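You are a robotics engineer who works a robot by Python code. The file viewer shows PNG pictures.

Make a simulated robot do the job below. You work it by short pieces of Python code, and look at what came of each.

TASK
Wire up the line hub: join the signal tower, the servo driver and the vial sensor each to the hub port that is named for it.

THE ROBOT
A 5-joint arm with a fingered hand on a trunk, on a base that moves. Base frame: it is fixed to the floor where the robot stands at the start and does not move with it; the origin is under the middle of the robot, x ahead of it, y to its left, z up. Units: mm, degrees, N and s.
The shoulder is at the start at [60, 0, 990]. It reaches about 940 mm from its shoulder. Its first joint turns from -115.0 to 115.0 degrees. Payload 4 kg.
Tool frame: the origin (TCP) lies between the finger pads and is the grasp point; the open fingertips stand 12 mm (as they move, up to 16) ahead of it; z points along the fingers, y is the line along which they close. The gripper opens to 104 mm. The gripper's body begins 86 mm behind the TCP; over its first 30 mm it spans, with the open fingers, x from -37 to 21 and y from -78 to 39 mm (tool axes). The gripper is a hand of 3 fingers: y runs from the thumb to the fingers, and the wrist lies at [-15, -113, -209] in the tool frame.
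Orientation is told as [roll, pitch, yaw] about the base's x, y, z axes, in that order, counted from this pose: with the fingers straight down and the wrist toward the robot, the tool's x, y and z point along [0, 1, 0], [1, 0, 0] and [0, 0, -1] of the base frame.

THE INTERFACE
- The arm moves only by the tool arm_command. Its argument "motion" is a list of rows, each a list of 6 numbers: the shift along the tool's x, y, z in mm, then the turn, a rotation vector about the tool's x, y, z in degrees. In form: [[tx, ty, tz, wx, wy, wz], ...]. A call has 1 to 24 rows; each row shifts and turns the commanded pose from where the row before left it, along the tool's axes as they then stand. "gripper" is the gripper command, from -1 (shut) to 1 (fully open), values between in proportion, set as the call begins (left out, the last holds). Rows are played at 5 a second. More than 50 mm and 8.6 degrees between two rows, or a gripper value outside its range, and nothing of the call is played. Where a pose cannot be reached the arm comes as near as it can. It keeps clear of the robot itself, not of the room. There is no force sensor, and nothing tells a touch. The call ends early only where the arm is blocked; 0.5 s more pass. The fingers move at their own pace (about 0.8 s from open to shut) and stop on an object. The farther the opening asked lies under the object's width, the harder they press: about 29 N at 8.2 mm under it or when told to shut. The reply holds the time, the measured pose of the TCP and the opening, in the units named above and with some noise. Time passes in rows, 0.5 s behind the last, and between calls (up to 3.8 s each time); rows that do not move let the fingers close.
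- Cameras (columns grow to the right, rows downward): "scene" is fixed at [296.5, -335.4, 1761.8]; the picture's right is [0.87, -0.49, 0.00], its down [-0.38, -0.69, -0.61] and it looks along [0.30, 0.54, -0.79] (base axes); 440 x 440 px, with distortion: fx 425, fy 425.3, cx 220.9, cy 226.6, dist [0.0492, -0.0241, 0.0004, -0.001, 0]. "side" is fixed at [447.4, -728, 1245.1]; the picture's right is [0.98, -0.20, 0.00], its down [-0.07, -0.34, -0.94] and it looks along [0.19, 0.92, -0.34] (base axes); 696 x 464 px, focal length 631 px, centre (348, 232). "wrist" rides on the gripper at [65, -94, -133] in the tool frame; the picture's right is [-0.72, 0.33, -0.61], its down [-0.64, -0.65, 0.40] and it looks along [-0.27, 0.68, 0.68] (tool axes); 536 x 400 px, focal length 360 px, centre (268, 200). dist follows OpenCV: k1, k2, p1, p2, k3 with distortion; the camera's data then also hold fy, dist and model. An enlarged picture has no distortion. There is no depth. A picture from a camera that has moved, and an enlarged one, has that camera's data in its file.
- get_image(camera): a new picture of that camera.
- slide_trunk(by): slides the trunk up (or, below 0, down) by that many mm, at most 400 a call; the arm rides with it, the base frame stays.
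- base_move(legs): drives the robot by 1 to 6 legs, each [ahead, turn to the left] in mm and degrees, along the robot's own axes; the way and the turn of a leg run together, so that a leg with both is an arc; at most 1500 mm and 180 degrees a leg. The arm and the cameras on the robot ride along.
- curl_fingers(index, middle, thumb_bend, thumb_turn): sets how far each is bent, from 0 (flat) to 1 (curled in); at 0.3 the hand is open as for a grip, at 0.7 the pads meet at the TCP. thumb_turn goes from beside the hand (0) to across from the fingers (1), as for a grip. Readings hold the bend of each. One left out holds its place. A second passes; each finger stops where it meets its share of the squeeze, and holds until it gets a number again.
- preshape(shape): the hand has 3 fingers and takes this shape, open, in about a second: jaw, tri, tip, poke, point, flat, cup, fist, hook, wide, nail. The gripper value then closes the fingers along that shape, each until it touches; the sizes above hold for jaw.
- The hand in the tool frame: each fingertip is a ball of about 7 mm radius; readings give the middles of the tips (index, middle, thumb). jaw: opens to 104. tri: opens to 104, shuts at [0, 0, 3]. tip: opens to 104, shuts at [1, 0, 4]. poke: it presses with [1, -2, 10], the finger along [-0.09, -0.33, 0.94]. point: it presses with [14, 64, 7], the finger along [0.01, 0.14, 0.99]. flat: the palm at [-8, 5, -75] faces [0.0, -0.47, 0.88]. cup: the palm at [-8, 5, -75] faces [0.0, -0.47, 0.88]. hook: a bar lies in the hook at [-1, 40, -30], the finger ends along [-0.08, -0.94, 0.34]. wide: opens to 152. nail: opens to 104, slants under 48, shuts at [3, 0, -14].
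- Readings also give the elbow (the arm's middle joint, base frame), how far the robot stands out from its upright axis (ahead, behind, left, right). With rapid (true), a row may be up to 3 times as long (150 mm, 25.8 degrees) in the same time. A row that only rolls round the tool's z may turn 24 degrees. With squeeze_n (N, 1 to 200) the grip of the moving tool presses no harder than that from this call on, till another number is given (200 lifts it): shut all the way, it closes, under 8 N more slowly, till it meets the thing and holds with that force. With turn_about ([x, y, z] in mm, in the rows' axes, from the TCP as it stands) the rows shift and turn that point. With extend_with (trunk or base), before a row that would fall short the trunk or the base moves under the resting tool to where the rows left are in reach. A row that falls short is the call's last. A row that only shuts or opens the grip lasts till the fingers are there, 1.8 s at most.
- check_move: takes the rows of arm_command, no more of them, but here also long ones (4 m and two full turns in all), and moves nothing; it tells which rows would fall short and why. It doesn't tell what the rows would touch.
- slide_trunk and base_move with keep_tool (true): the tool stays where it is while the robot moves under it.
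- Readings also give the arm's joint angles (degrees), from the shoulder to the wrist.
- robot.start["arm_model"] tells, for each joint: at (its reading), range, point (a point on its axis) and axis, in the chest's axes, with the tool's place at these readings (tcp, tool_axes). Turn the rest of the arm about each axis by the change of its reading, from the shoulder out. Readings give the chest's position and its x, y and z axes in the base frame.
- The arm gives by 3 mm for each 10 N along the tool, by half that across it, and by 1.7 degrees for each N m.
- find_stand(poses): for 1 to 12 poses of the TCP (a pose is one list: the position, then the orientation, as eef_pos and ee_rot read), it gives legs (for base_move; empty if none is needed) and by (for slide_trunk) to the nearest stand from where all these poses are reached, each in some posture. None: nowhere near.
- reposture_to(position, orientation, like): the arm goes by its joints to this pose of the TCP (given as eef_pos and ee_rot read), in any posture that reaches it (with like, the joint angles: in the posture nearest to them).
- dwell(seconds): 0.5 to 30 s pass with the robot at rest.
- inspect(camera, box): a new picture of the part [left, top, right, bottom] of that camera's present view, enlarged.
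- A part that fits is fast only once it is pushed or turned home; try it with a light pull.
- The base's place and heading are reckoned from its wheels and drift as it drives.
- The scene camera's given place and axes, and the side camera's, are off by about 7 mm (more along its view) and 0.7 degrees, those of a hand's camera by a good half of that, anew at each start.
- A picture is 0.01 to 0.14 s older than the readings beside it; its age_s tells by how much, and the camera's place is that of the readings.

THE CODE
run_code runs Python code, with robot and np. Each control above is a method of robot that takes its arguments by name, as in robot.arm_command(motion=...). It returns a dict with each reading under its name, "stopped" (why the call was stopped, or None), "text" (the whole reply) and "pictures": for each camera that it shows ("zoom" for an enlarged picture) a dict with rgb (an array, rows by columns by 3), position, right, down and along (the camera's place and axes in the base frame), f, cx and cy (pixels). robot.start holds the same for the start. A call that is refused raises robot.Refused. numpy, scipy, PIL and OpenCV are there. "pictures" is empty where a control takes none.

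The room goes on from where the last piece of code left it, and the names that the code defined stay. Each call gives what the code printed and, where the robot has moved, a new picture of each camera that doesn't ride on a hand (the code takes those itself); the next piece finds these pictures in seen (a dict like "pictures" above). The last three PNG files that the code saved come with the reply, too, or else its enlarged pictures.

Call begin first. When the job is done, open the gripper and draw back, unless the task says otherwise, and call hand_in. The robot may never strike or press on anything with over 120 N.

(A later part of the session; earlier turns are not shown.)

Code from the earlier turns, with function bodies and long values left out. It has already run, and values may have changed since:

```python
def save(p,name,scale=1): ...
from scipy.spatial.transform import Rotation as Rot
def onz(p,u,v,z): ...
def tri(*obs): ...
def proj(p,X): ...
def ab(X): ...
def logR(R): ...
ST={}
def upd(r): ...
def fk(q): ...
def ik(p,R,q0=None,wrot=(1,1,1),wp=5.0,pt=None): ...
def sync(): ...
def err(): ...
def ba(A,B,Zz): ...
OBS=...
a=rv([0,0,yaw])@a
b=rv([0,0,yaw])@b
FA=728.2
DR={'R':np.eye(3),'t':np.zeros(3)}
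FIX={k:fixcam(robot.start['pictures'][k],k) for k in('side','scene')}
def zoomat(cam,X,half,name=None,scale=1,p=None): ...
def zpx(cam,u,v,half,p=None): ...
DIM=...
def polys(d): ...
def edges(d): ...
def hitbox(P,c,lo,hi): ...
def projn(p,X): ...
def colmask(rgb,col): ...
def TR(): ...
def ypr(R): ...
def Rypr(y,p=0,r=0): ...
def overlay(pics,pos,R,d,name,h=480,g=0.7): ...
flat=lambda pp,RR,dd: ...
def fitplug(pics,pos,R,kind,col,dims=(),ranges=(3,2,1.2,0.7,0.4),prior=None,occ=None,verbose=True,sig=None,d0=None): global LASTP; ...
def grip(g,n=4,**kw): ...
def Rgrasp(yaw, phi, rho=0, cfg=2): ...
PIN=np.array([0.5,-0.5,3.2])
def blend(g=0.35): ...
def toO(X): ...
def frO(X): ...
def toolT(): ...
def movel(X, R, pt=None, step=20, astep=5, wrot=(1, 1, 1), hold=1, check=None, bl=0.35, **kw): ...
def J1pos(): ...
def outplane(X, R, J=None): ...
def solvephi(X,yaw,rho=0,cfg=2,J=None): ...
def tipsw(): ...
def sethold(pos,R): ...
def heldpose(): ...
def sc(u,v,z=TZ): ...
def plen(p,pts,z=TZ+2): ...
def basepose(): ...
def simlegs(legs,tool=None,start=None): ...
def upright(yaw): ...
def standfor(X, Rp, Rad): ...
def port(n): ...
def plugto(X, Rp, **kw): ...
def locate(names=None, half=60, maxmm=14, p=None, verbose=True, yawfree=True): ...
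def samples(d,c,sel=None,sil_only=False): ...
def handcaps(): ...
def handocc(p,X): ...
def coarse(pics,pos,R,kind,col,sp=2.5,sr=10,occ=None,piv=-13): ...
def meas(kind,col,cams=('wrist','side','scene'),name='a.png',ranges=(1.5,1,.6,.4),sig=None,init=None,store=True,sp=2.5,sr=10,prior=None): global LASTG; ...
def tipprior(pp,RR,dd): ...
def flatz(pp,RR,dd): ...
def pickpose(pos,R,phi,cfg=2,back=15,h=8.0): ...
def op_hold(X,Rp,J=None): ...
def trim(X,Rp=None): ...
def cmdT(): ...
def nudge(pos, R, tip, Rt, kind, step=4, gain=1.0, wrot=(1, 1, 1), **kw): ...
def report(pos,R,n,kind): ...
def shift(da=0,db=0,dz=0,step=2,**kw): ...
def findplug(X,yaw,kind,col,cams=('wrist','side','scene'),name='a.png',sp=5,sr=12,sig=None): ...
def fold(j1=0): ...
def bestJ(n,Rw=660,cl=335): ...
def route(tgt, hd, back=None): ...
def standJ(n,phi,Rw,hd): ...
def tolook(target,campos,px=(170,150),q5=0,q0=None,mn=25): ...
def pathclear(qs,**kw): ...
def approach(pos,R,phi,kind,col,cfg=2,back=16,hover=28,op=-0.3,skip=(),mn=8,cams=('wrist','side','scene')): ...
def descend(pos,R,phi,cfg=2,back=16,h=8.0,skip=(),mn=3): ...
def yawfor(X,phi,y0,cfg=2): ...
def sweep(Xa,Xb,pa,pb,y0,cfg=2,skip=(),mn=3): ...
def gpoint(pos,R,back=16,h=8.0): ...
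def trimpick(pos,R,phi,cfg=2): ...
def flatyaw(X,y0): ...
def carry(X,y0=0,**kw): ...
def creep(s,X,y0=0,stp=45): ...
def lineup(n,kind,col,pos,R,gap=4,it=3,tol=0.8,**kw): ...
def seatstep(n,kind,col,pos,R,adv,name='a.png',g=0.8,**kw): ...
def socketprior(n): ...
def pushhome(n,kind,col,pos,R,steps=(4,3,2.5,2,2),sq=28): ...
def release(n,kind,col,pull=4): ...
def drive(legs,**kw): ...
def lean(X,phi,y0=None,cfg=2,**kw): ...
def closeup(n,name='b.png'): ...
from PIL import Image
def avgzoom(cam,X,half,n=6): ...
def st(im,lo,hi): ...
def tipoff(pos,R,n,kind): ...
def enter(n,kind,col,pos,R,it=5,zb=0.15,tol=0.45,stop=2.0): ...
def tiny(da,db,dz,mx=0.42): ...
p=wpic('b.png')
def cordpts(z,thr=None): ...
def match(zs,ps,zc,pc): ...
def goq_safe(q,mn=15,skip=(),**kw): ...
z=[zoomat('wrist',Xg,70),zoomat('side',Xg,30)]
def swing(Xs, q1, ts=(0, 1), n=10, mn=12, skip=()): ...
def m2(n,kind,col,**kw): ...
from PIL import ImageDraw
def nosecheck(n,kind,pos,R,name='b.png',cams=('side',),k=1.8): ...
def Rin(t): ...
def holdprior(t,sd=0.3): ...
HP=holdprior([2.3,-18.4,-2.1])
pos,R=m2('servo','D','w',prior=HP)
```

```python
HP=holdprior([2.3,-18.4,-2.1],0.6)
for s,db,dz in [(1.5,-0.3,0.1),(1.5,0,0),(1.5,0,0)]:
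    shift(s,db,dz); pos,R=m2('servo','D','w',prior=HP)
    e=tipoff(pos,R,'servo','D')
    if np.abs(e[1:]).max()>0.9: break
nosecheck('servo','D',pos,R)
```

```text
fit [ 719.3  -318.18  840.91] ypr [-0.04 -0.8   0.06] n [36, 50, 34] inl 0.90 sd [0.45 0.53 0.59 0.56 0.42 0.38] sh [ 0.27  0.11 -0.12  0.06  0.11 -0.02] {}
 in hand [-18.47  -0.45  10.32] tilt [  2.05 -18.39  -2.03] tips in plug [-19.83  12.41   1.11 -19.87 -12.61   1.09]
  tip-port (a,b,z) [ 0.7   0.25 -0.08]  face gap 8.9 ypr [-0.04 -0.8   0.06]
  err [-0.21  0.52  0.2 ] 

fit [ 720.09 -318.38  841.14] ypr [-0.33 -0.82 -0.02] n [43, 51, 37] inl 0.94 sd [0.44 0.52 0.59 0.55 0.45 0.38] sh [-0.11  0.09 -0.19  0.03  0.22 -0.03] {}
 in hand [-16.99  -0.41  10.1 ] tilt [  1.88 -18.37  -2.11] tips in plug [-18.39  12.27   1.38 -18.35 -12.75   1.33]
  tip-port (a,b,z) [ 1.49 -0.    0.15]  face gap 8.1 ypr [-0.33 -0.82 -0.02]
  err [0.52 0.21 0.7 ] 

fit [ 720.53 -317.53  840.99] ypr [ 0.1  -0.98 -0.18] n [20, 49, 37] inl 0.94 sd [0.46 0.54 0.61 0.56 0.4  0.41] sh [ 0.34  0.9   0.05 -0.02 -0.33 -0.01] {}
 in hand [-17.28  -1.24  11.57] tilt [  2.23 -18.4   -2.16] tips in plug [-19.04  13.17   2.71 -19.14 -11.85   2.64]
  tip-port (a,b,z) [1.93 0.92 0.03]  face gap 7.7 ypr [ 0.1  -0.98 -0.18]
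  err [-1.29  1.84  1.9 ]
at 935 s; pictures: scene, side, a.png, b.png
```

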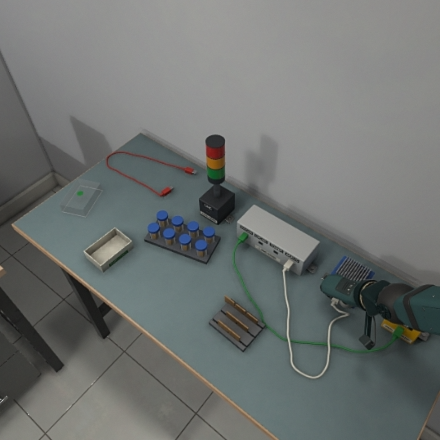

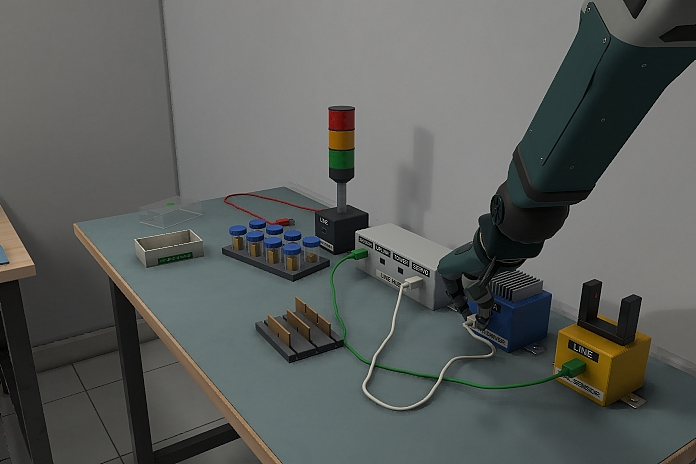

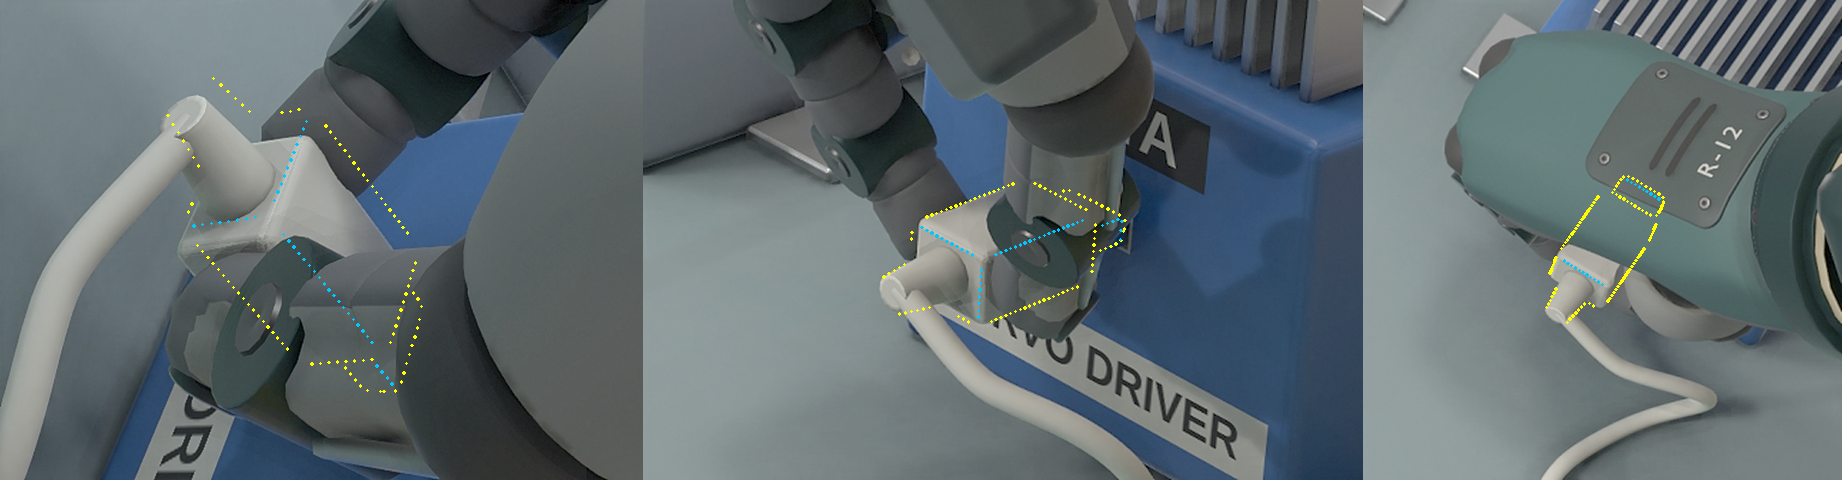

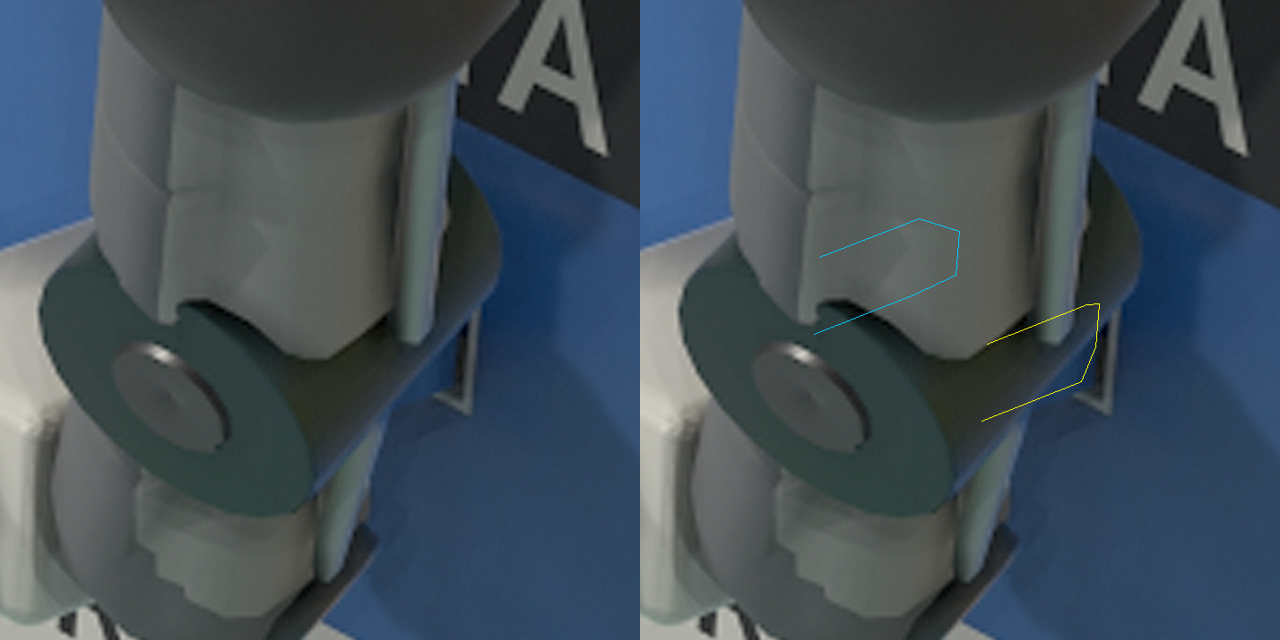

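```python
def mouthprior(n):
    def f(pp,RR,dd):
        t=(FA-pp@a)/(RR[:,0]@a); e=ab(pp+RR[:,0]*t)-ab(port(n)); return np.r_[e[1:]/0.4,ypr(RR)/2.5]
    return f
MP=mouthprior('servo')
pos,R=m2('servo','D','w',prior=MP,sr=2,sp=2.5)
shift(1.5,-0.8,-0.3); pos,R=m2('servo','D','w',prior=MP,sr=2,sp=2.5); print(ST['tips'])
nosecheck('servo','D',pos,R)
```

```text
fit [ 721.16 -318.39  840.99] ypr [-0.98 -0.62  0.23] n [33, 48, 36] inl 0.97 sd [0.4  0.35 0.32 1.17 0.54 0.47] sh [ 1.2  -1.21 -0.09  0.2   0.19 -0.08] {}
 in hand [-17.9   -2.09  11.76] tilt [  1.02 -18.78  -1.76] tips in plug [-19.94  13.68   2.51 -19.58 -11.34   2.61]
  tip-port (a,b,z) [ 2.56 -0.12 -0.04]  face gap 7.0 ypr [-0.98 -0.62  0.23]
  err [-1.29  1.84  1.9 ] 

fit [ 721.65 -318.49  841.11] ypr [0.02 0.03 0.17] n [42, 51, 38] inl 0.95 sd [0.42 0.35 0.32 1.16 0.6  0.49] sh [-0.25  0.24 -0.2  -0.02  0.13 -0.09] {}
 in hand [-16.62  -1.21  10.89] tilt [  2.04 -19.43  -1.84] tips in plug [-18.25  13.12   1.88 -18.32 -11.9    1.96]
  tip-port (a,b,z) [ 3.05 -0.06 -0.03]  face gap 6.5 ypr [0.02 0.03 0.17]
  err [-0.74  1.61  1.9 ] 

[[  0.4  11.5   3.3]
 [ -8.6  -1.8 -59.3]
 [ -0.4 -13.5   2.7]]
at 936 s; pictures: scene, side, a.png, b.png
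```

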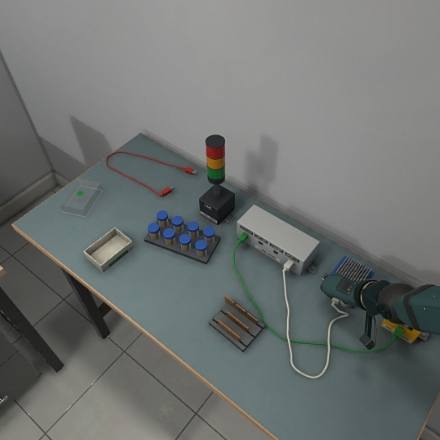

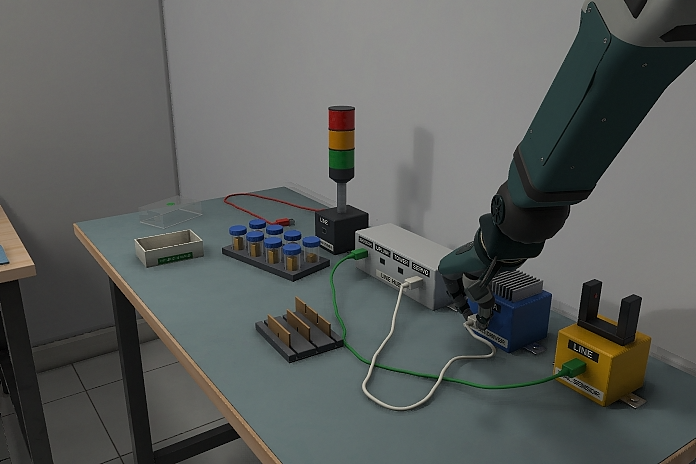

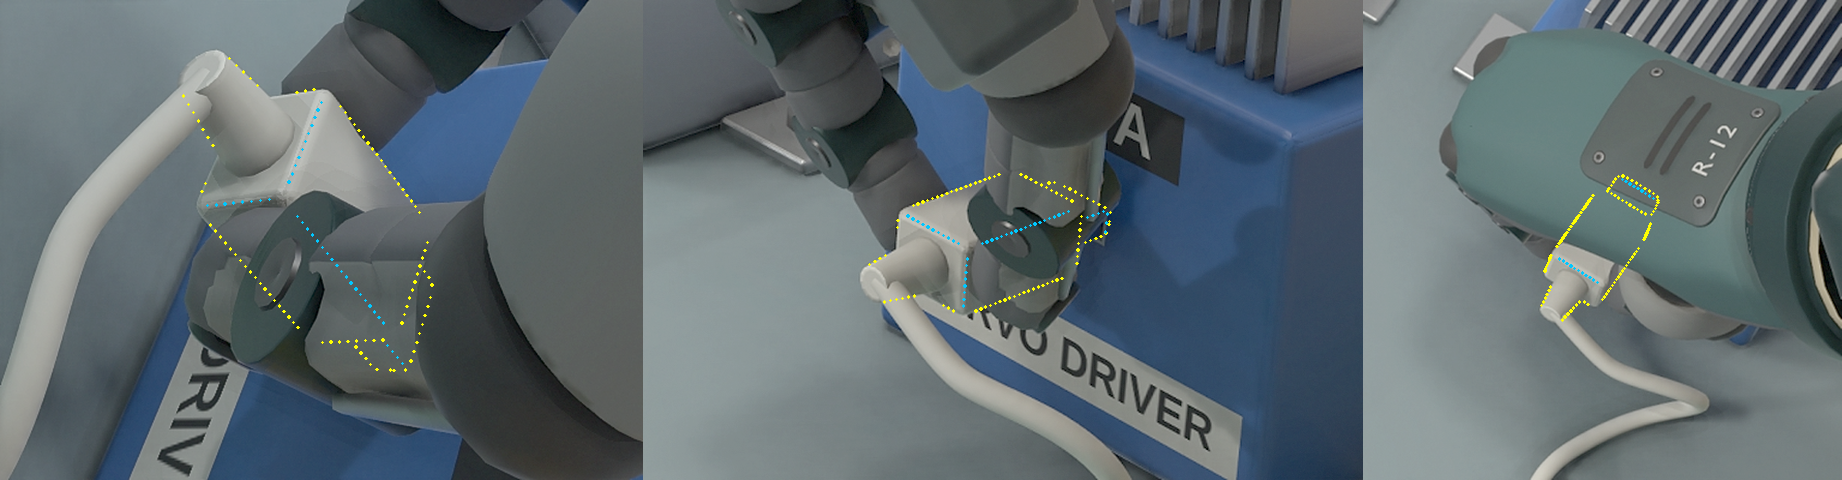

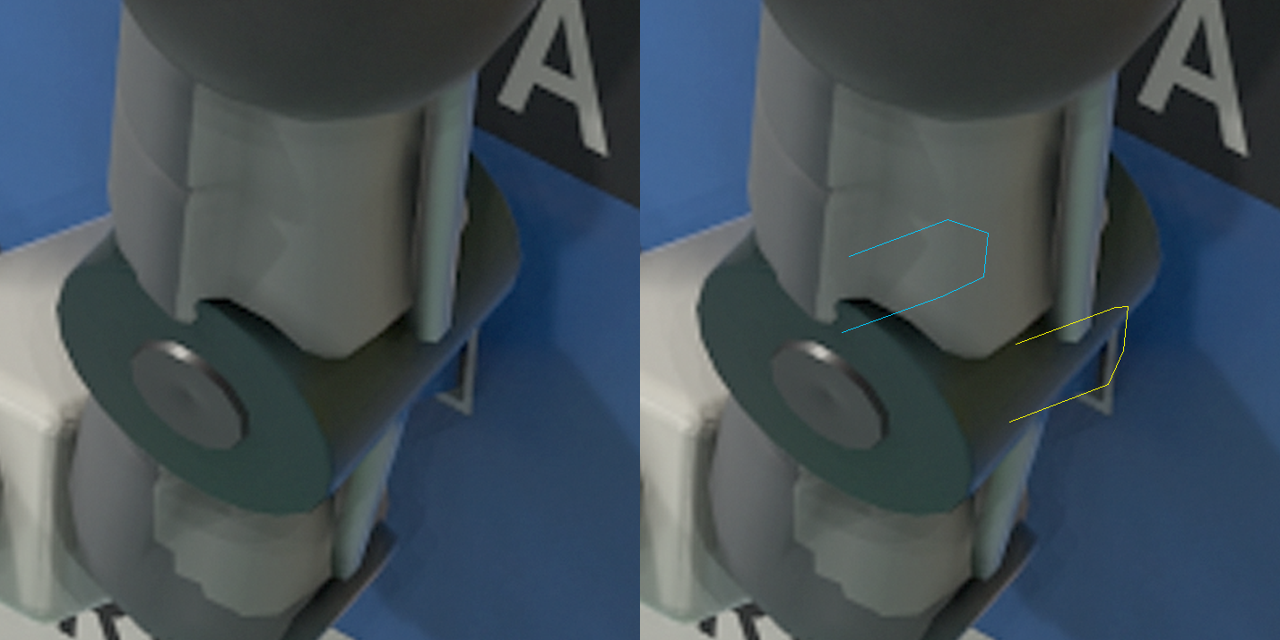

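```python
def pushloop(n,kind,col,pos,R,nst=6,adv=1.8,MP=None,lim=8.5):
    MP=mouthprior(n) if MP is None else MP
    for i in range(nst):
        y,p_,r_=ypr(R); gap=FA-pos@a
        if gap<0.4: break
        if i==0: grip(-1,n=4,squeeze_n=20 if DIM[kind]['Ln']-gap<4.5 else 26)
        elif DIM[kind]['Ln']-gap>4.5 and not pushloop.hi: grip(-1,n=4,squeeze_n=26); pushloop.hi=True
        shift(adv,np.clip(y*0.3,-1,1),np.clip(-p_*0.3,-1,1))
        pos,R=m2(n,kind,col,prior=MP,sr=2,sp=2.5)
        if np.abs(ypr(R)).max()>6 or abs((TR().T@err()[0])[0])>lim: print('stop'); break
    return pos,R
pushloop.hi=False
pos,R=pushloop('servo','D','w',pos,R,nst=5)
nosecheck('servo','D',pos,R)
```

```text
fit [ 722.69 -318.44  840.79] ypr [-1.15 -1.7  -0.09] n [39, 46, 36] inl 0.93 sd [0.41 0.35 0.32 1.22 0.64 0.55] sh [ 0.95 -0.49 -0.17 -0.    0.13 -0.04] {}
 in hand [-17.01  -0.73  10.04] tilt [  1.06 -17.79  -2.08] tips in plug [-18.55  12.32   1.52 -19.04 -12.37   0.98]
  tip-port (a,b,z) [ 4.08 -0.21 -0.06]  face gap 5.5 ypr [-1.15 -1.7  -0.09]
  err [-1.65  1.23  0.6 ] 

fit [ 723.07 -318.52  841.07] ypr [-0.98  0.84  0.77] n [36, 47, 37] inl 0.94 sd [0.45 0.36 0.32 1.29 0.68 0.59] sh [ 1.11 -1.6   0.01  0.09  0.09 -0.07] {}
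 in hand [-16.27  -0.64  10.26] tilt [  0.89 -20.44  -1.11] tips in plug [-17.94  12.29   0.92 -18.49 -12.41   0.78]
  tip-port (a,b,z) [ 4.47 -0.26 -0.2 ]  face gap 5.1 ypr [-0.98  0.84  0.77]
  err [-2.47  1.36  0.8 ] 

fit [ 723.67 -318.53  841.  ] ypr [-0.78  0.36  0.36] n [38, 42, 36] inl 0.89 sd [0.47 0.37 0.33 1.29 0.78 0.62] sh [ 0.38 -1.66  0.11 -0.06  0.05 -0.03] {}
 in hand [-16.35   1.44  10.57] tilt [  1.22 -20.06  -1.43] tips in plug [-18.09  10.26   1.32 -18.73 -14.43   1.05]
  tip-port (a,b,z) [ 5.06 -0.23 -0.19]  face gap 4.5 ypr [-0.78  0.36  0.36]
  err [-3.96 -0.4   1.2 ] 

fit [ 724.66 -318.5   841.06] ypr [-1.14  0.14 -1.02] n [38, 50, 38] inl 0.92 sd [0.4  0.35 0.32 1.12 0.53 0.5 ] sh [ 0.24 -0.96 -0.07  0.05  0.12 -0.12] {}
 in hand [-15.59  -0.51  10.28] tilt [  1.35 -19.81  -2.89] tips in plug [-17.33  12.05   1.71 -18.3  -12.75   1.31]
  tip-port (a,b,z) [ 6.06 -0.26 -0.09]  face gap 3.5 ypr [-1.14  0.14 -1.02]
  err [-3.8   1.81  1.4 ] 

fit [ 728.22 -318.54  841.  ] ypr [-1.22  0.14 -0.98] n [37, 42, 35] inl 0.96 sd [0.41 0.35 0.33 1.23 0.74 0.55] sh [ 0.02 -1.41  0.   -0.03  0.15 -0.09] {}
 in hand [-16.62   0.23  10.77] tilt [  1.23 -19.91  -2.75] tips in plug [-18.49  11.3    1.73 -19.43 -13.51   1.38]
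  tip-port (a,b,z) [ 9.62 -0.31 -0.15]  face gap -0.0 ypr [-1.22  0.14 -0.98]
  err [-3.23  1.35  1.5 ]
at 940 s; pictures: scene, side, a.png, b.png
```

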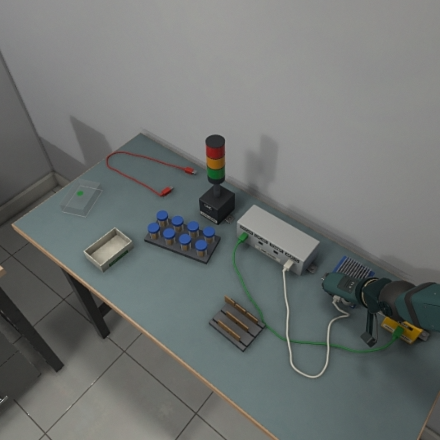

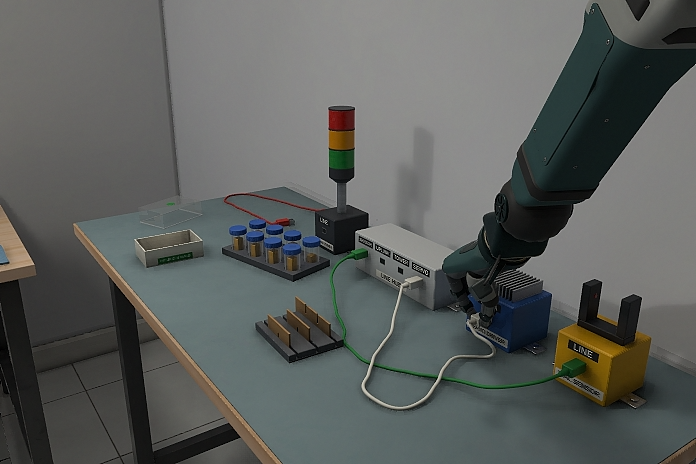

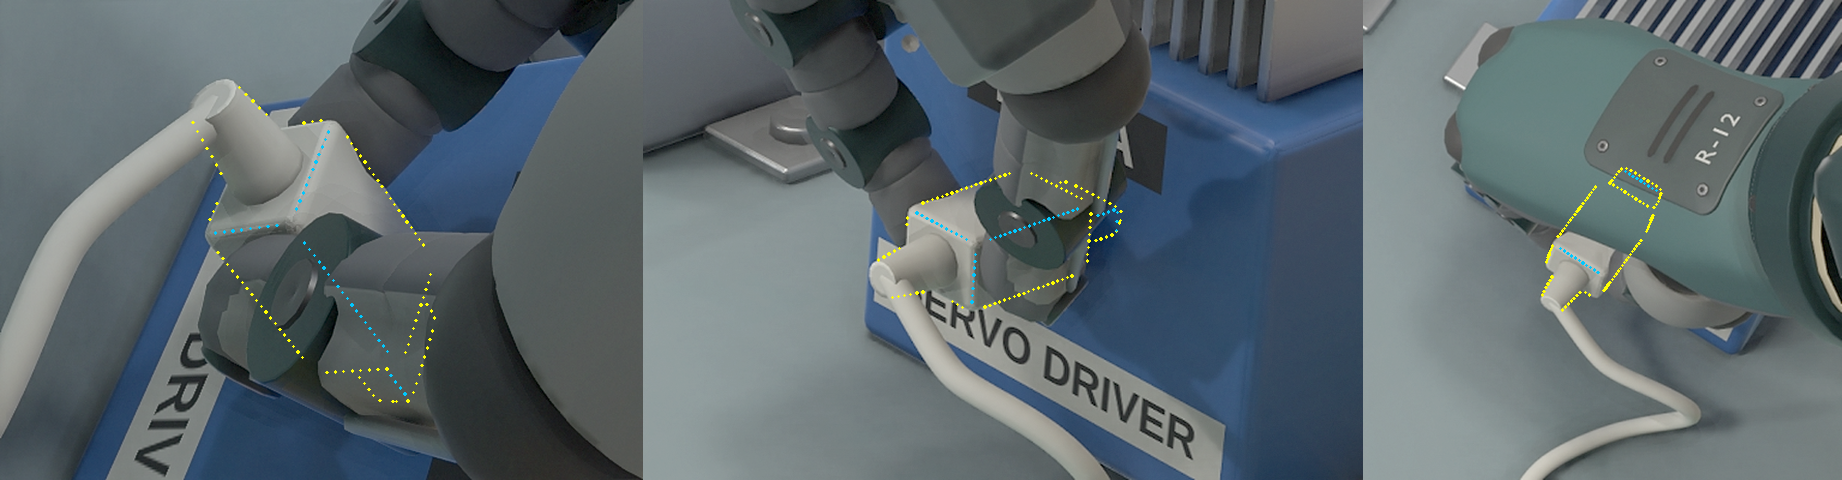

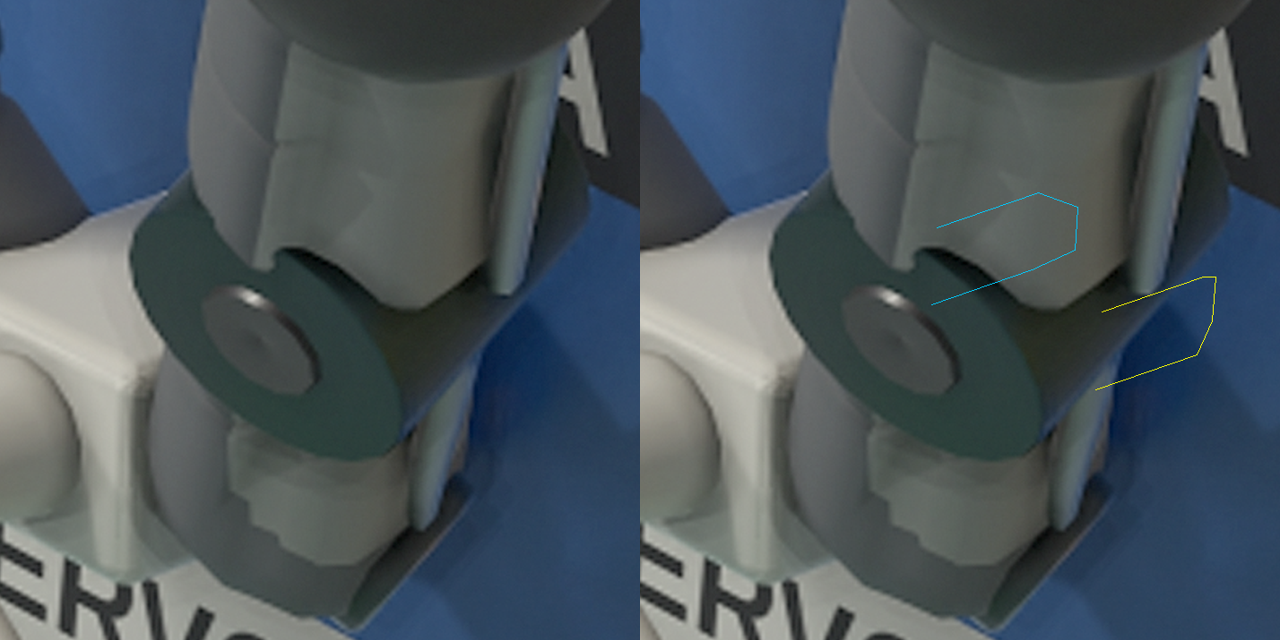

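```python
shift(1.5,-0.3,0); pos,R=m2('servo','D','w',prior=MP,sr=2,sp=2.5)
release('servo','D','w')
OBS['plug_servo']=(690,728,-327,-310,848)
```

```text
fit [ 728.64 -318.6   841.  ] ypr [-0.74  0.21 -1.29] n [41, 40, 37] inl 0.93 sd [0.43 0.36 0.34 1.14 0.82 0.65] sh [ 0.09 -1.37 -0.06 -0.01  0.15 -0.14] {}
 in hand [-15.69   0.47  10.49] tilt [  1.83 -20.07  -3.08] tips in plug [-17.43  11.19   1.77 -18.58 -13.61   1.29]
  tip-port (a,b,z) [10.04 -0.29 -0.17]  face gap -0.4 ypr [-0.74  0.21 -1.29]
  err [-3.36  1.3   1.5 ] 

pull err [1.69 1.46 1.6 ]
29.2
fit [ 728.45 -318.5   841.16] ypr [-0.08 -0.3  -1.14] n [110, 115, 41] inl 0.91 sd [0.37 0.29 0.26 0.58 0.39 0.31] sh [ 0.85 -0.37 -0.13  0.16  0.09  0.  ] {}
  tip-port (a,b,z) [ 9.85 -0.08  0.08]  face gap -0.2 ypr [-0.08 -0.3  -1.14]
at 948 s; pictures: scene, side, a.png, c.png
```

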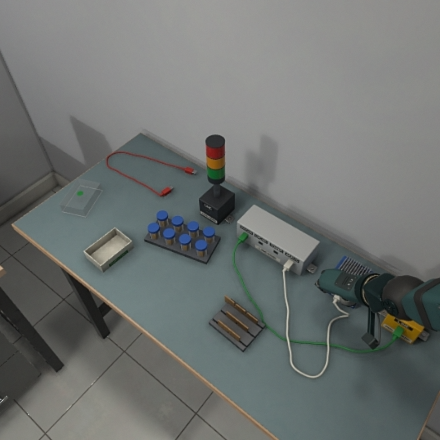

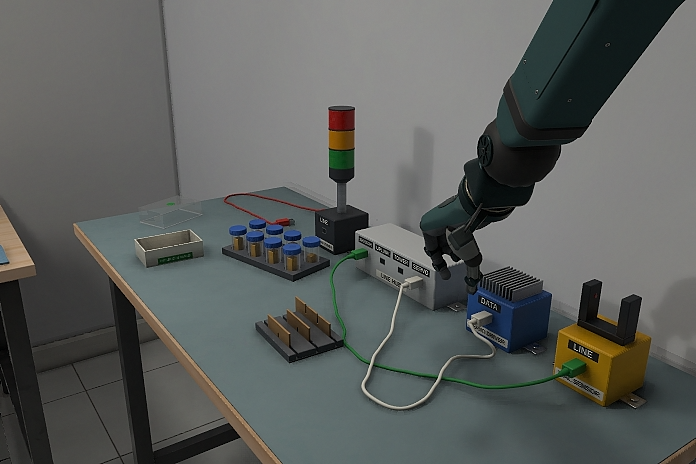

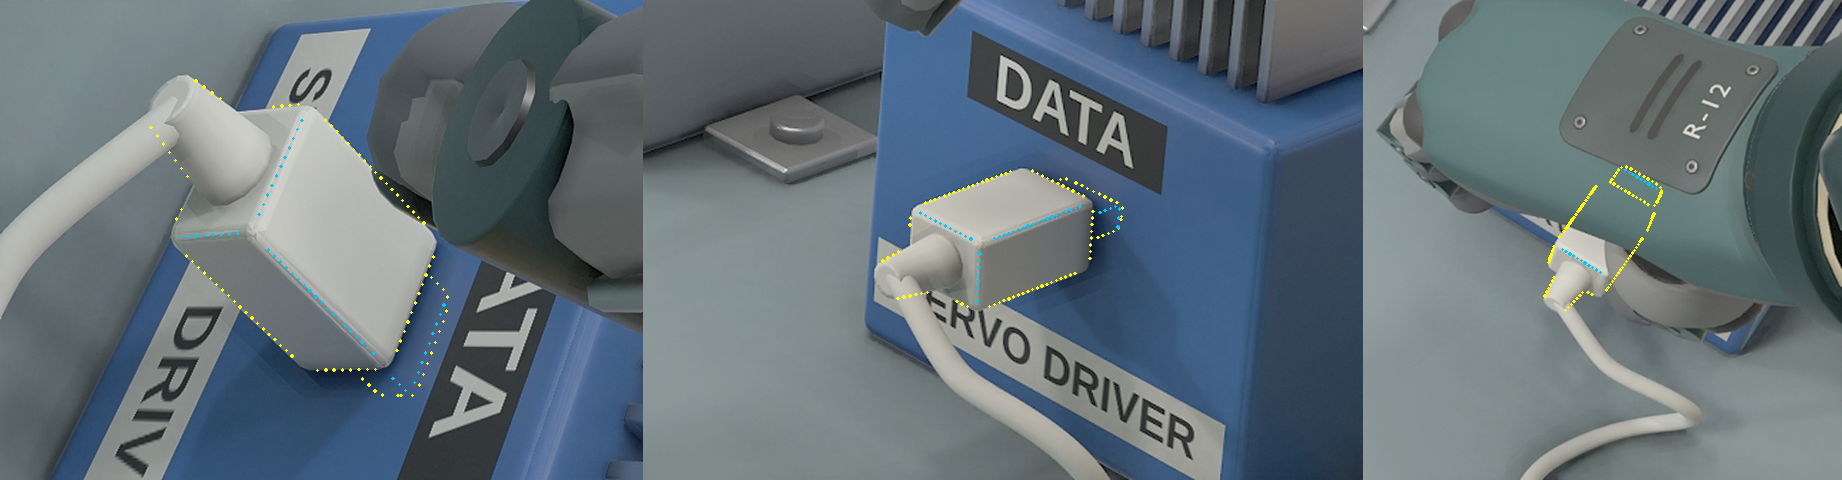

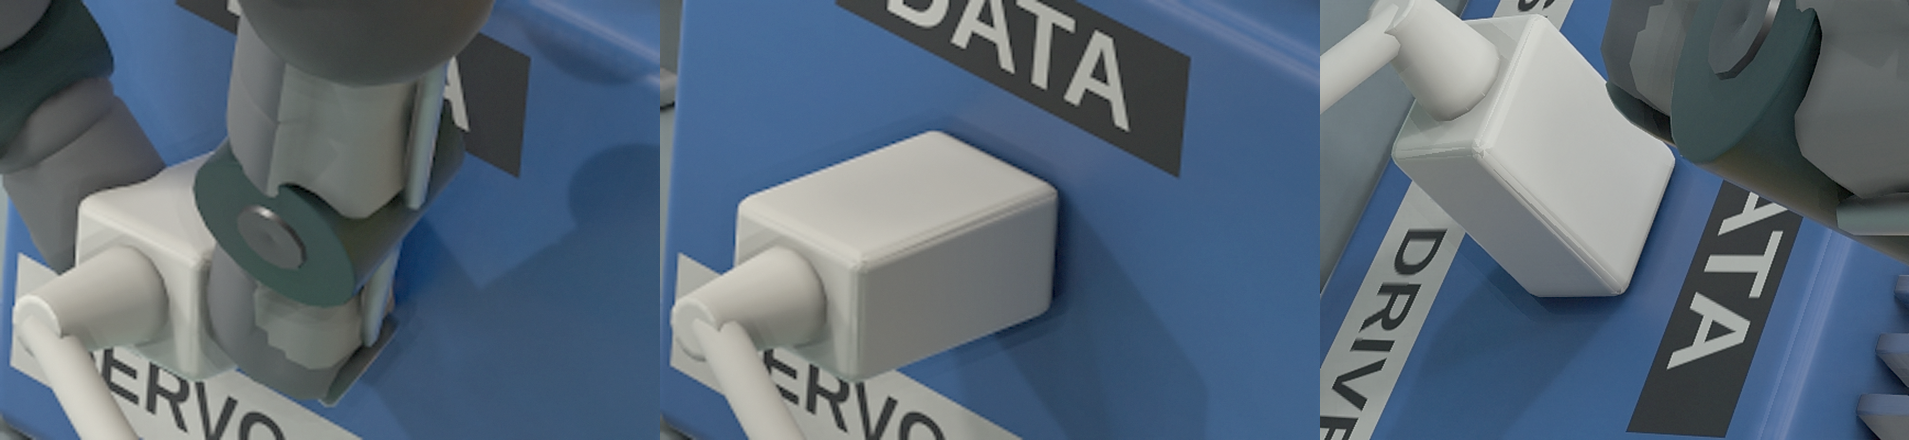

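```python
y=lean(ba(560,-450,990),20)
z1=zoomat('scene',ba(720,250,805),200); z2=zoomat('side',ba(700,150,830),150)
save(z1,'a.png',2.2); save(z2,'b.png',1.6)
for n,kind,col in [('sensor','L','g'),('SENSOR','L','g'),('SERVO','D','w'),('servo','D','w')]:
    pos,R=meas(kind,col,cams=('side','scene'),sr=2,sp=1.5,init=(port(n),Rypr(0)),store=False,prior=socketprior(n),name=None); report(pos,R,n,kind)
```

```text
fit [ 728.35 -468.27  841.16] ypr [-0.89 -0.14  0.33] n [117, 59] inl 0.91 sd [0.39 0.28 0.27 0.65 0.43 0.42] sh [0.07 0.09 0.19 0.12] {}
  tip-port (a,b,z) [13.35  0.04  0.06]  face gap -0.2 ypr [-0.89 -0.14  0.33]
fit [728.38 -31.3  841.09] ypr [ 1.04 -0.16 -0.51] n [108, 148] inl 0.96 sd [0.34 0.31 0.25 0.63 0.34 0.35] sh [ 0.19 -0.11 -0.16  0.1 ] {}
  tip-port (a,b,z) [13.38  0.19 -0.  ]  face gap -0.2 ypr [ 1.04 -0.16 -0.51]
fit [ 728.49 -175.39  841.14] ypr [ 0.01 -0.4  -1.23] n [113, 144] inl 0.93 sd [0.35 0.3  0.26 0.63 0.35 0.33] sh [-0.09  0.06  0.1  -0.02] {}
  tip-port (a,b,z) [9.89 0.01 0.08]  face gap -0.3 ypr [ 0.01 -0.4  -1.23]
fit [ 728.61 -318.36  841.16] ypr [ 0.29 -0.    0.29] n [118, 108] inl 0.91 sd [0.37 0.3  0.26 0.78 0.39 0.3 ] sh [-0.06  0.01  0.19  0.1 ] {}
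  tip-port (a,b,z) [10.01  0.12  0.03]  face gap -0.4 ypr [ 0.29 -0.    0.29]
at 951 s; pictures: scene, side, a.png, b.png
```

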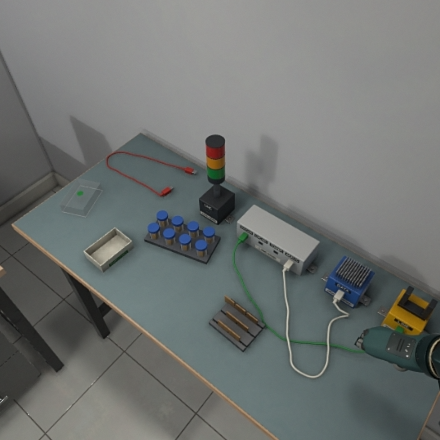

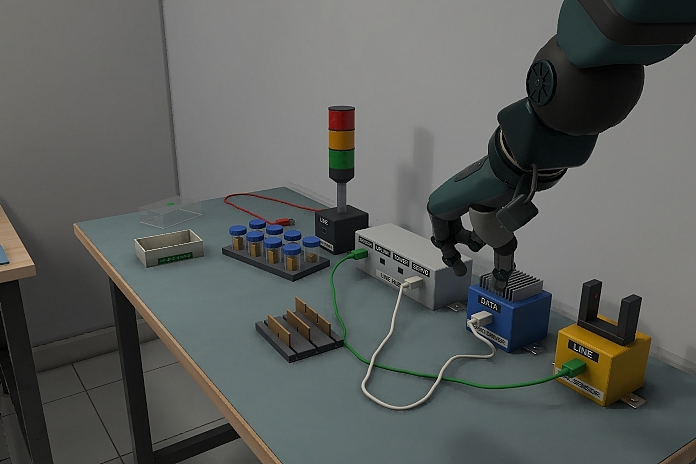

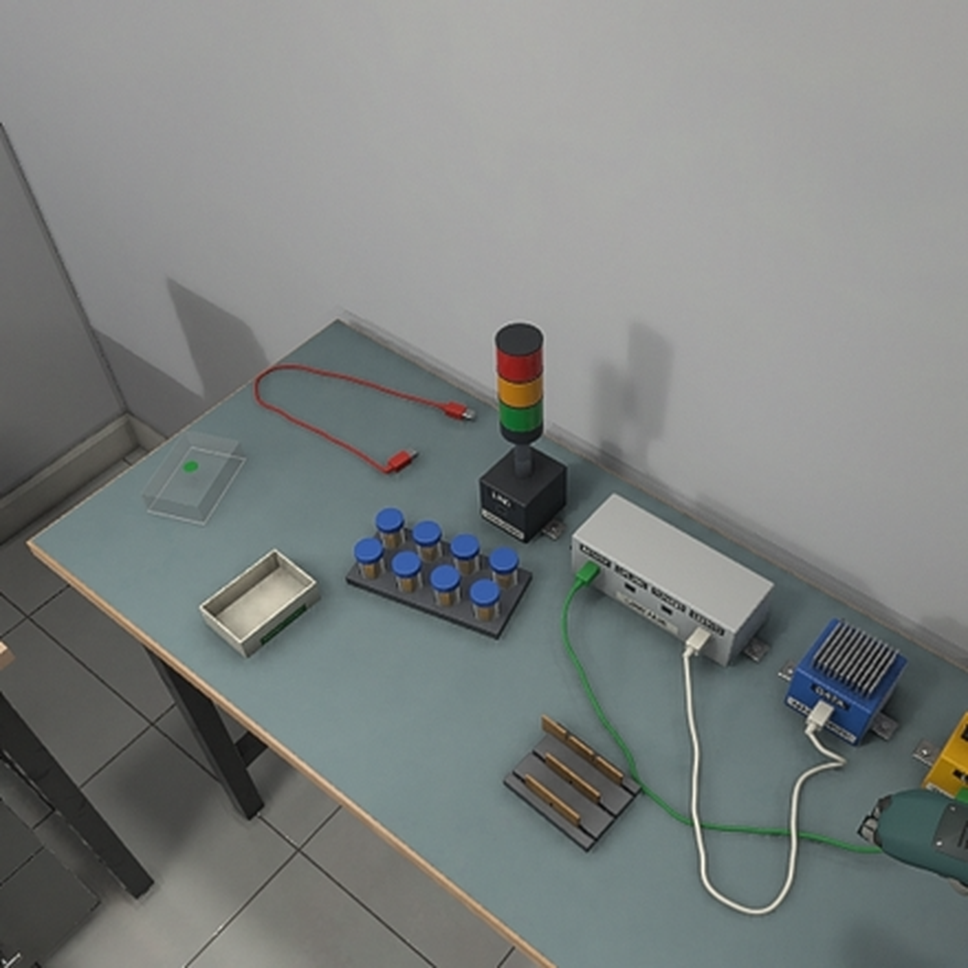

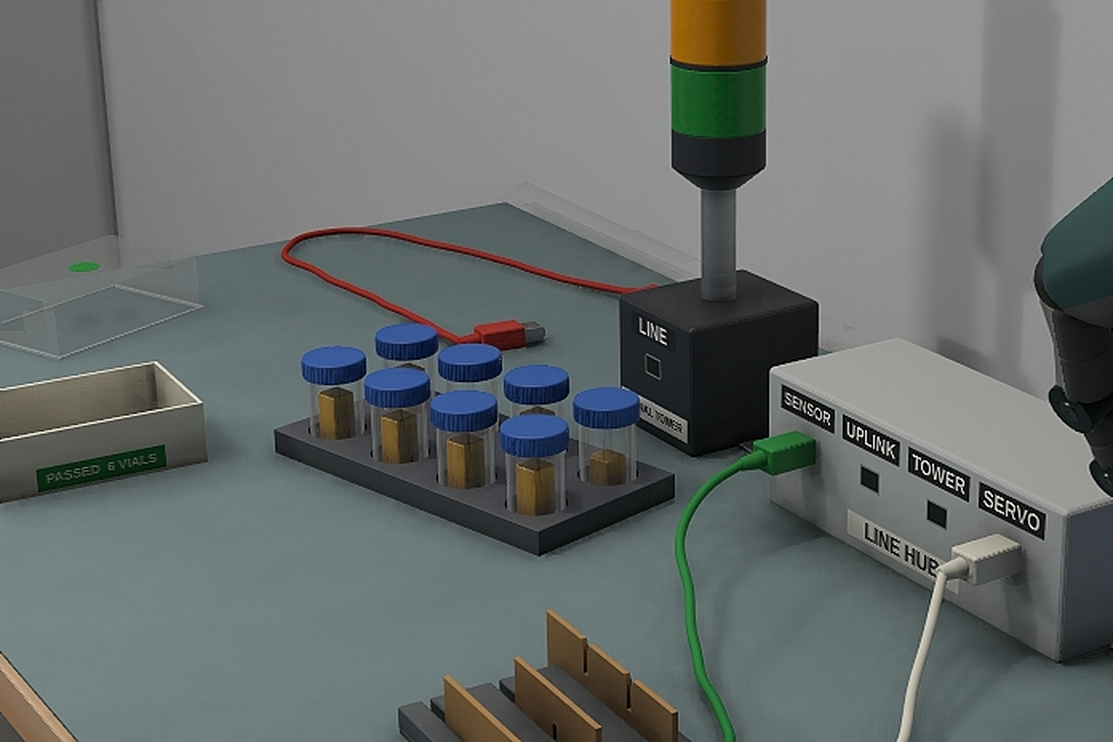

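```python
caps_s=[(333,357),(397,381),(464,403),(534,427),(406,335),(470,356),(536,377),(607,399)]
caps_c=[(368,551),(407,565),(445,578),(485,593),(389,520),(427,533),(465,546),(503,560)]
VIALS=[]
for s_,c_ in zip(caps_s,caps_c):
    X,e=tri((z2,s_[0]/1.6,s_[1]/1.6),(z1,c_[0]/2.2,c_[1]/2.2)); VIALS.append(ab(X)); print(ab(X),e)
VIALS=np.array(VIALS); VIALS0=VIALS.copy()
pos2,R2=findplug(onz(z1,412/2.2,455/2.2,807),-20,'L','r',cams=('side','scene'),sp=6,sr=15,name='a.png'); print(ab(pos2),ypr(R2))
pos1,R1=findplug(ba(846.7,263.1,807),-76.6,'L','r',cams=('scene',),sp=5,sr=10,name='b.png'); print(ab(pos1),ypr(R1))
for px in [(385,468),(340,440),(300,421),(265,405),(256,388),(270,370),(300,366),(340,374),(390,391),(440,405)]: print(ab(onz(z1,px[0]/2.2,px[1]/2.2,803.5)))
```

```text
[583.74 173.7  853.67] [0.6, 0.6]
[595.99 126.79 852.81] [0.2, 0.2]
[608.59  82.09 852.65] [0.4, 0.4]
[619.54  34.44 853.43] [0.3, 0.3]
[631.2  187.08 852.39] [0.4, 0.4]
[643.34 140.13 852.42] [0.1, 0.1]
[655.09  93.93 852.85] [0.0, 0.0]
[666.62  47.75 853.04] [0.8, 0.8]
fit [745.11 270.59 807.36] ypr [-7.4   0.06  0.52] n [135, 158] inl 0.94 sd [0.32 0.7  0.4  0.64 0.4  0.49] sh [ 0.02  0.14 -0.03 -0.06] {}
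[745.11 270.59 807.36] [-7.4   0.06  0.52]
fit [846.83 263.56 807.21] ypr [-76.83  -0.39   1.11] n [161] inl 0.96 sd [0.49 0.73 0.5  1.12 0.74 0.68] sh [-0.   -0.01] {}
[846.83 263.56 807.21] [-76.83  -0.39   1.11]
[715.6  282.38 803.5 ]
[715.62 361.64 803.5 ]
[708.07 427.4  803.5 ]
[700.45 485.9  803.5 ]
[715.32 519.88 803.5 ]
[751.23 531.53 803.5 ]
[781.89 504.98 803.5 ]
[803.95 450.19 803.5 ]
[821.13 373.51 803.5 ]
[841.99 302.94 803.5 ]
at 951 s; pictures: a.png, b.png
```

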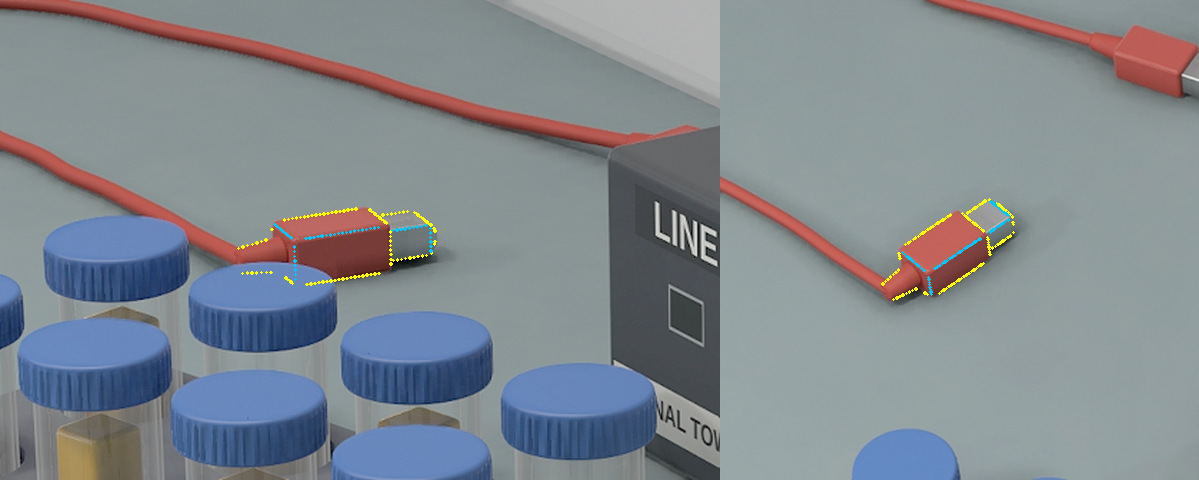

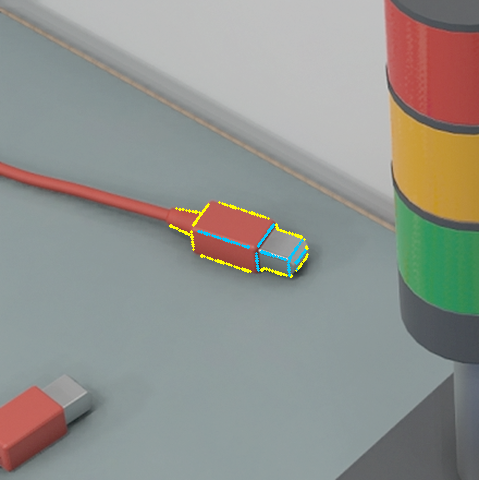

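```python
grip(-0.8,squeeze_n=13); print(ST['tips'])
X=ba(540,-400,960)
vd=X-FIX['side']['position']; vd/=np.linalg.norm(vd); hv=np.degrees(np.arctan2(vd@b,vd@a)); print(hv,np.degrees(np.arcsin(vd[2])))
best=None
for yaw in range(-40,100,4):
  for phi in range(-50,50,4):
    for rho in range(-40,41,4):
        Rg=Rgrasp(yaw,phi,rho,2); s=abs(Rg[:,0]@vd)
        if s>0.97:
            o=abs(outplane(X,Rg))
            if o<1.5 and (best is None or s>best[0]): best=(s,yaw,phi,rho,o)
print(best)
Rg=Rgrasp(*best[1:4],2); print(ik(toO(X),DR['R']@Rg,pt=PIN))
movel(X,Rg,check=(15,()))
p,Rtl=toolT(); z=zoomat('side',p+Rtl@np.array([0,0,-40.]),75)
def toolview(z,p,Rtl,x=0,ys=(-80,80),zs=(-130,20),k=6):
    Y,Z=np.meshgrid(np.arange(ys[0],ys[1],1/k),np.arange(zs[0],zs[1],1/k))
    P=p+np.stack([np.full_like(Y,x),Y,Z],-1).reshape(-1,3)@Rtl.T
    uv=projn(z,P).reshape(Y.shape+(2,)).astype(np.float32)
    import cv2; im=cv2.remap((255*(z['rgb']/255.)**.6).astype(np.uint8),uv[...,0],uv[...,1],cv2.INTER_CUBIC); im=Image.fromarray(im); dr=ImageDraw.Draw(im)
    for y in range(ys[0],ys[1],10): dr.line([((y-ys[0])*k,0),((y-ys[0])*k,im.height)],fill=(255,255,0) if y==0 else (120,120,60)); dr.text(((y-ys[0])*k+2,2),str(y),fill=(255,255,0))
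    for zz in range(zs[0],zs[1],10): dr.line([(0,(zz-zs[0])*k),(im.width,(zz-zs[0])*k)],fill=(255,255,0) if zz==0 else (120,120,60)); dr.text((2,(zz-zs[0])*k+2),str(zz),fill=(255,255,0))
    return im
toolview(z,p,Rtl).save('a.png'); print(ST['tips'],Rtl.T@vd)
```

```text
[[  2.2  12.3   3.5]
 [ -9.4  -3.7 -48.1]
 [  1.  -12.2   2.9]]
47.31006418202781 -25.1181533436718
None
Traceback (most recent call last):
  File "code146", line 13, in <module>
    Rg=Rgrasp(*best[1:4],2); print(ik(toO(X),DR['R']@Rg,pt=PIN))
               ~~~~^^^^^
TypeError: 'NoneType' object is not subscriptable
at 952 s; pictures: scene, side
```

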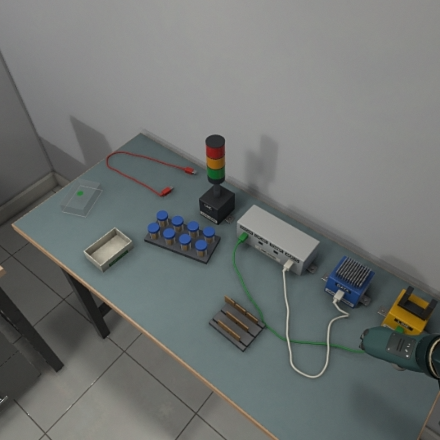

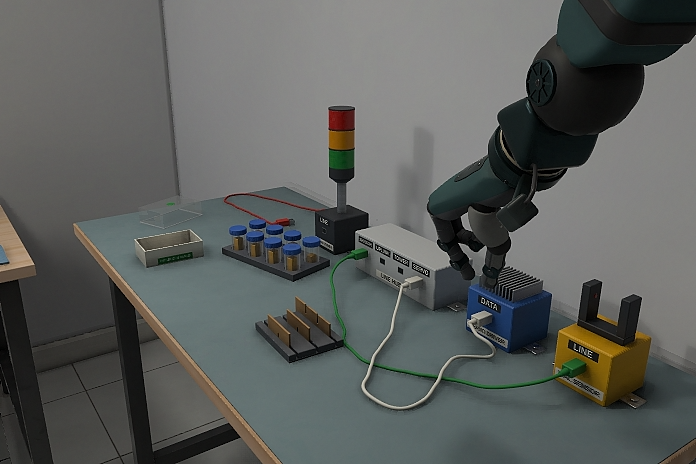

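```python
X=ba(520,-420,1010); vd=X-FIX['side']['position']; vd/=np.linalg.norm(vd)
best=None
for d4 in range(-30,80,4):
    for q5 in range(-170,171,4):
        q=ST['q'].copy(); q[3]+=d4; q[4]=q5; RR=DR['R'].T@fk(q)[1]; s=-(RR[:,0]@vd)
        if best is None or s>best[0]: best=(s,q,RR)
print(best[:2])
q,e1,e2=ik(toO(X),DR['R']@best[2],q0=best[1],pt=PIN); print(q,e1,e2)
goq_safe(q); sync()
p,Rtl=toolT(); z=zoomat('side',p+Rtl@np.array([0,0,-40.]),75)
import cv2
def toolview(z,p,Rtl,x=0,ys=(-80,80),zs=(-130,20),k=6):
    Y,Z=np.meshgrid(np.arange(ys[0],ys[1],1/k),np.arange(zs[0],zs[1],1/k))
    P=p+np.stack([np.full_like(Y,x),Y,Z],-1).reshape(-1,3)@Rtl.T
    uv=projn(z,P).reshape(Y.shape+(2,)).astype(np.float32)
    im=cv2.remap((255*(z['rgb']/255.)**.6).astype(np.uint8),uv[...,0].copy(),uv[...,1].copy(),cv2.INTER_CUBIC); im=Image.fromarray(im); dr=ImageDraw.Draw(im)
    for y in range(ys[0],ys[1],10): dr.line([((y-ys[0])*k,0),((y-ys[0])*k,im.height)],fill=(255,255,0) if y==0 else (120,120,60)); dr.text(((y-ys[0])*k+2,2),str(y),fill=(255,255,0))
    for zz in range(zs[0],zs[1],10): dr.line([(0,(zz-zs[0])*k),(im.width,(zz-zs[0])*k)],fill=(255,255,0) if zz==0 else (120,120,60)); dr.text((2,(zz-zs[0])*k+2),str(zz),fill=(255,255,0))
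    return im
toolview(z,p,Rtl).save('a.png'); vd=p-FIX['side']['position']; print(ST['tips'],Rtl.T@vd/np.linalg.norm(vd))
```

```text
(np.float64(0.9999464282555306), array([-23.2,  19.8, 124.5,  60.2, -66. ]))
[-30.18  59.35  49.86  95.13 -59.57] [ 0.  0. -0.] [ 0.59 -2.59  1.13]
clear (153.4, 'tip0', 'table')
[[  2.2  12.3   3.5]
 [ -8.5  -3.7 -46.8]
 [  1.  -12.2   2.9]] [-1.    0.01  0.01]
at 956 s; pictures: scene, side, a.png
```

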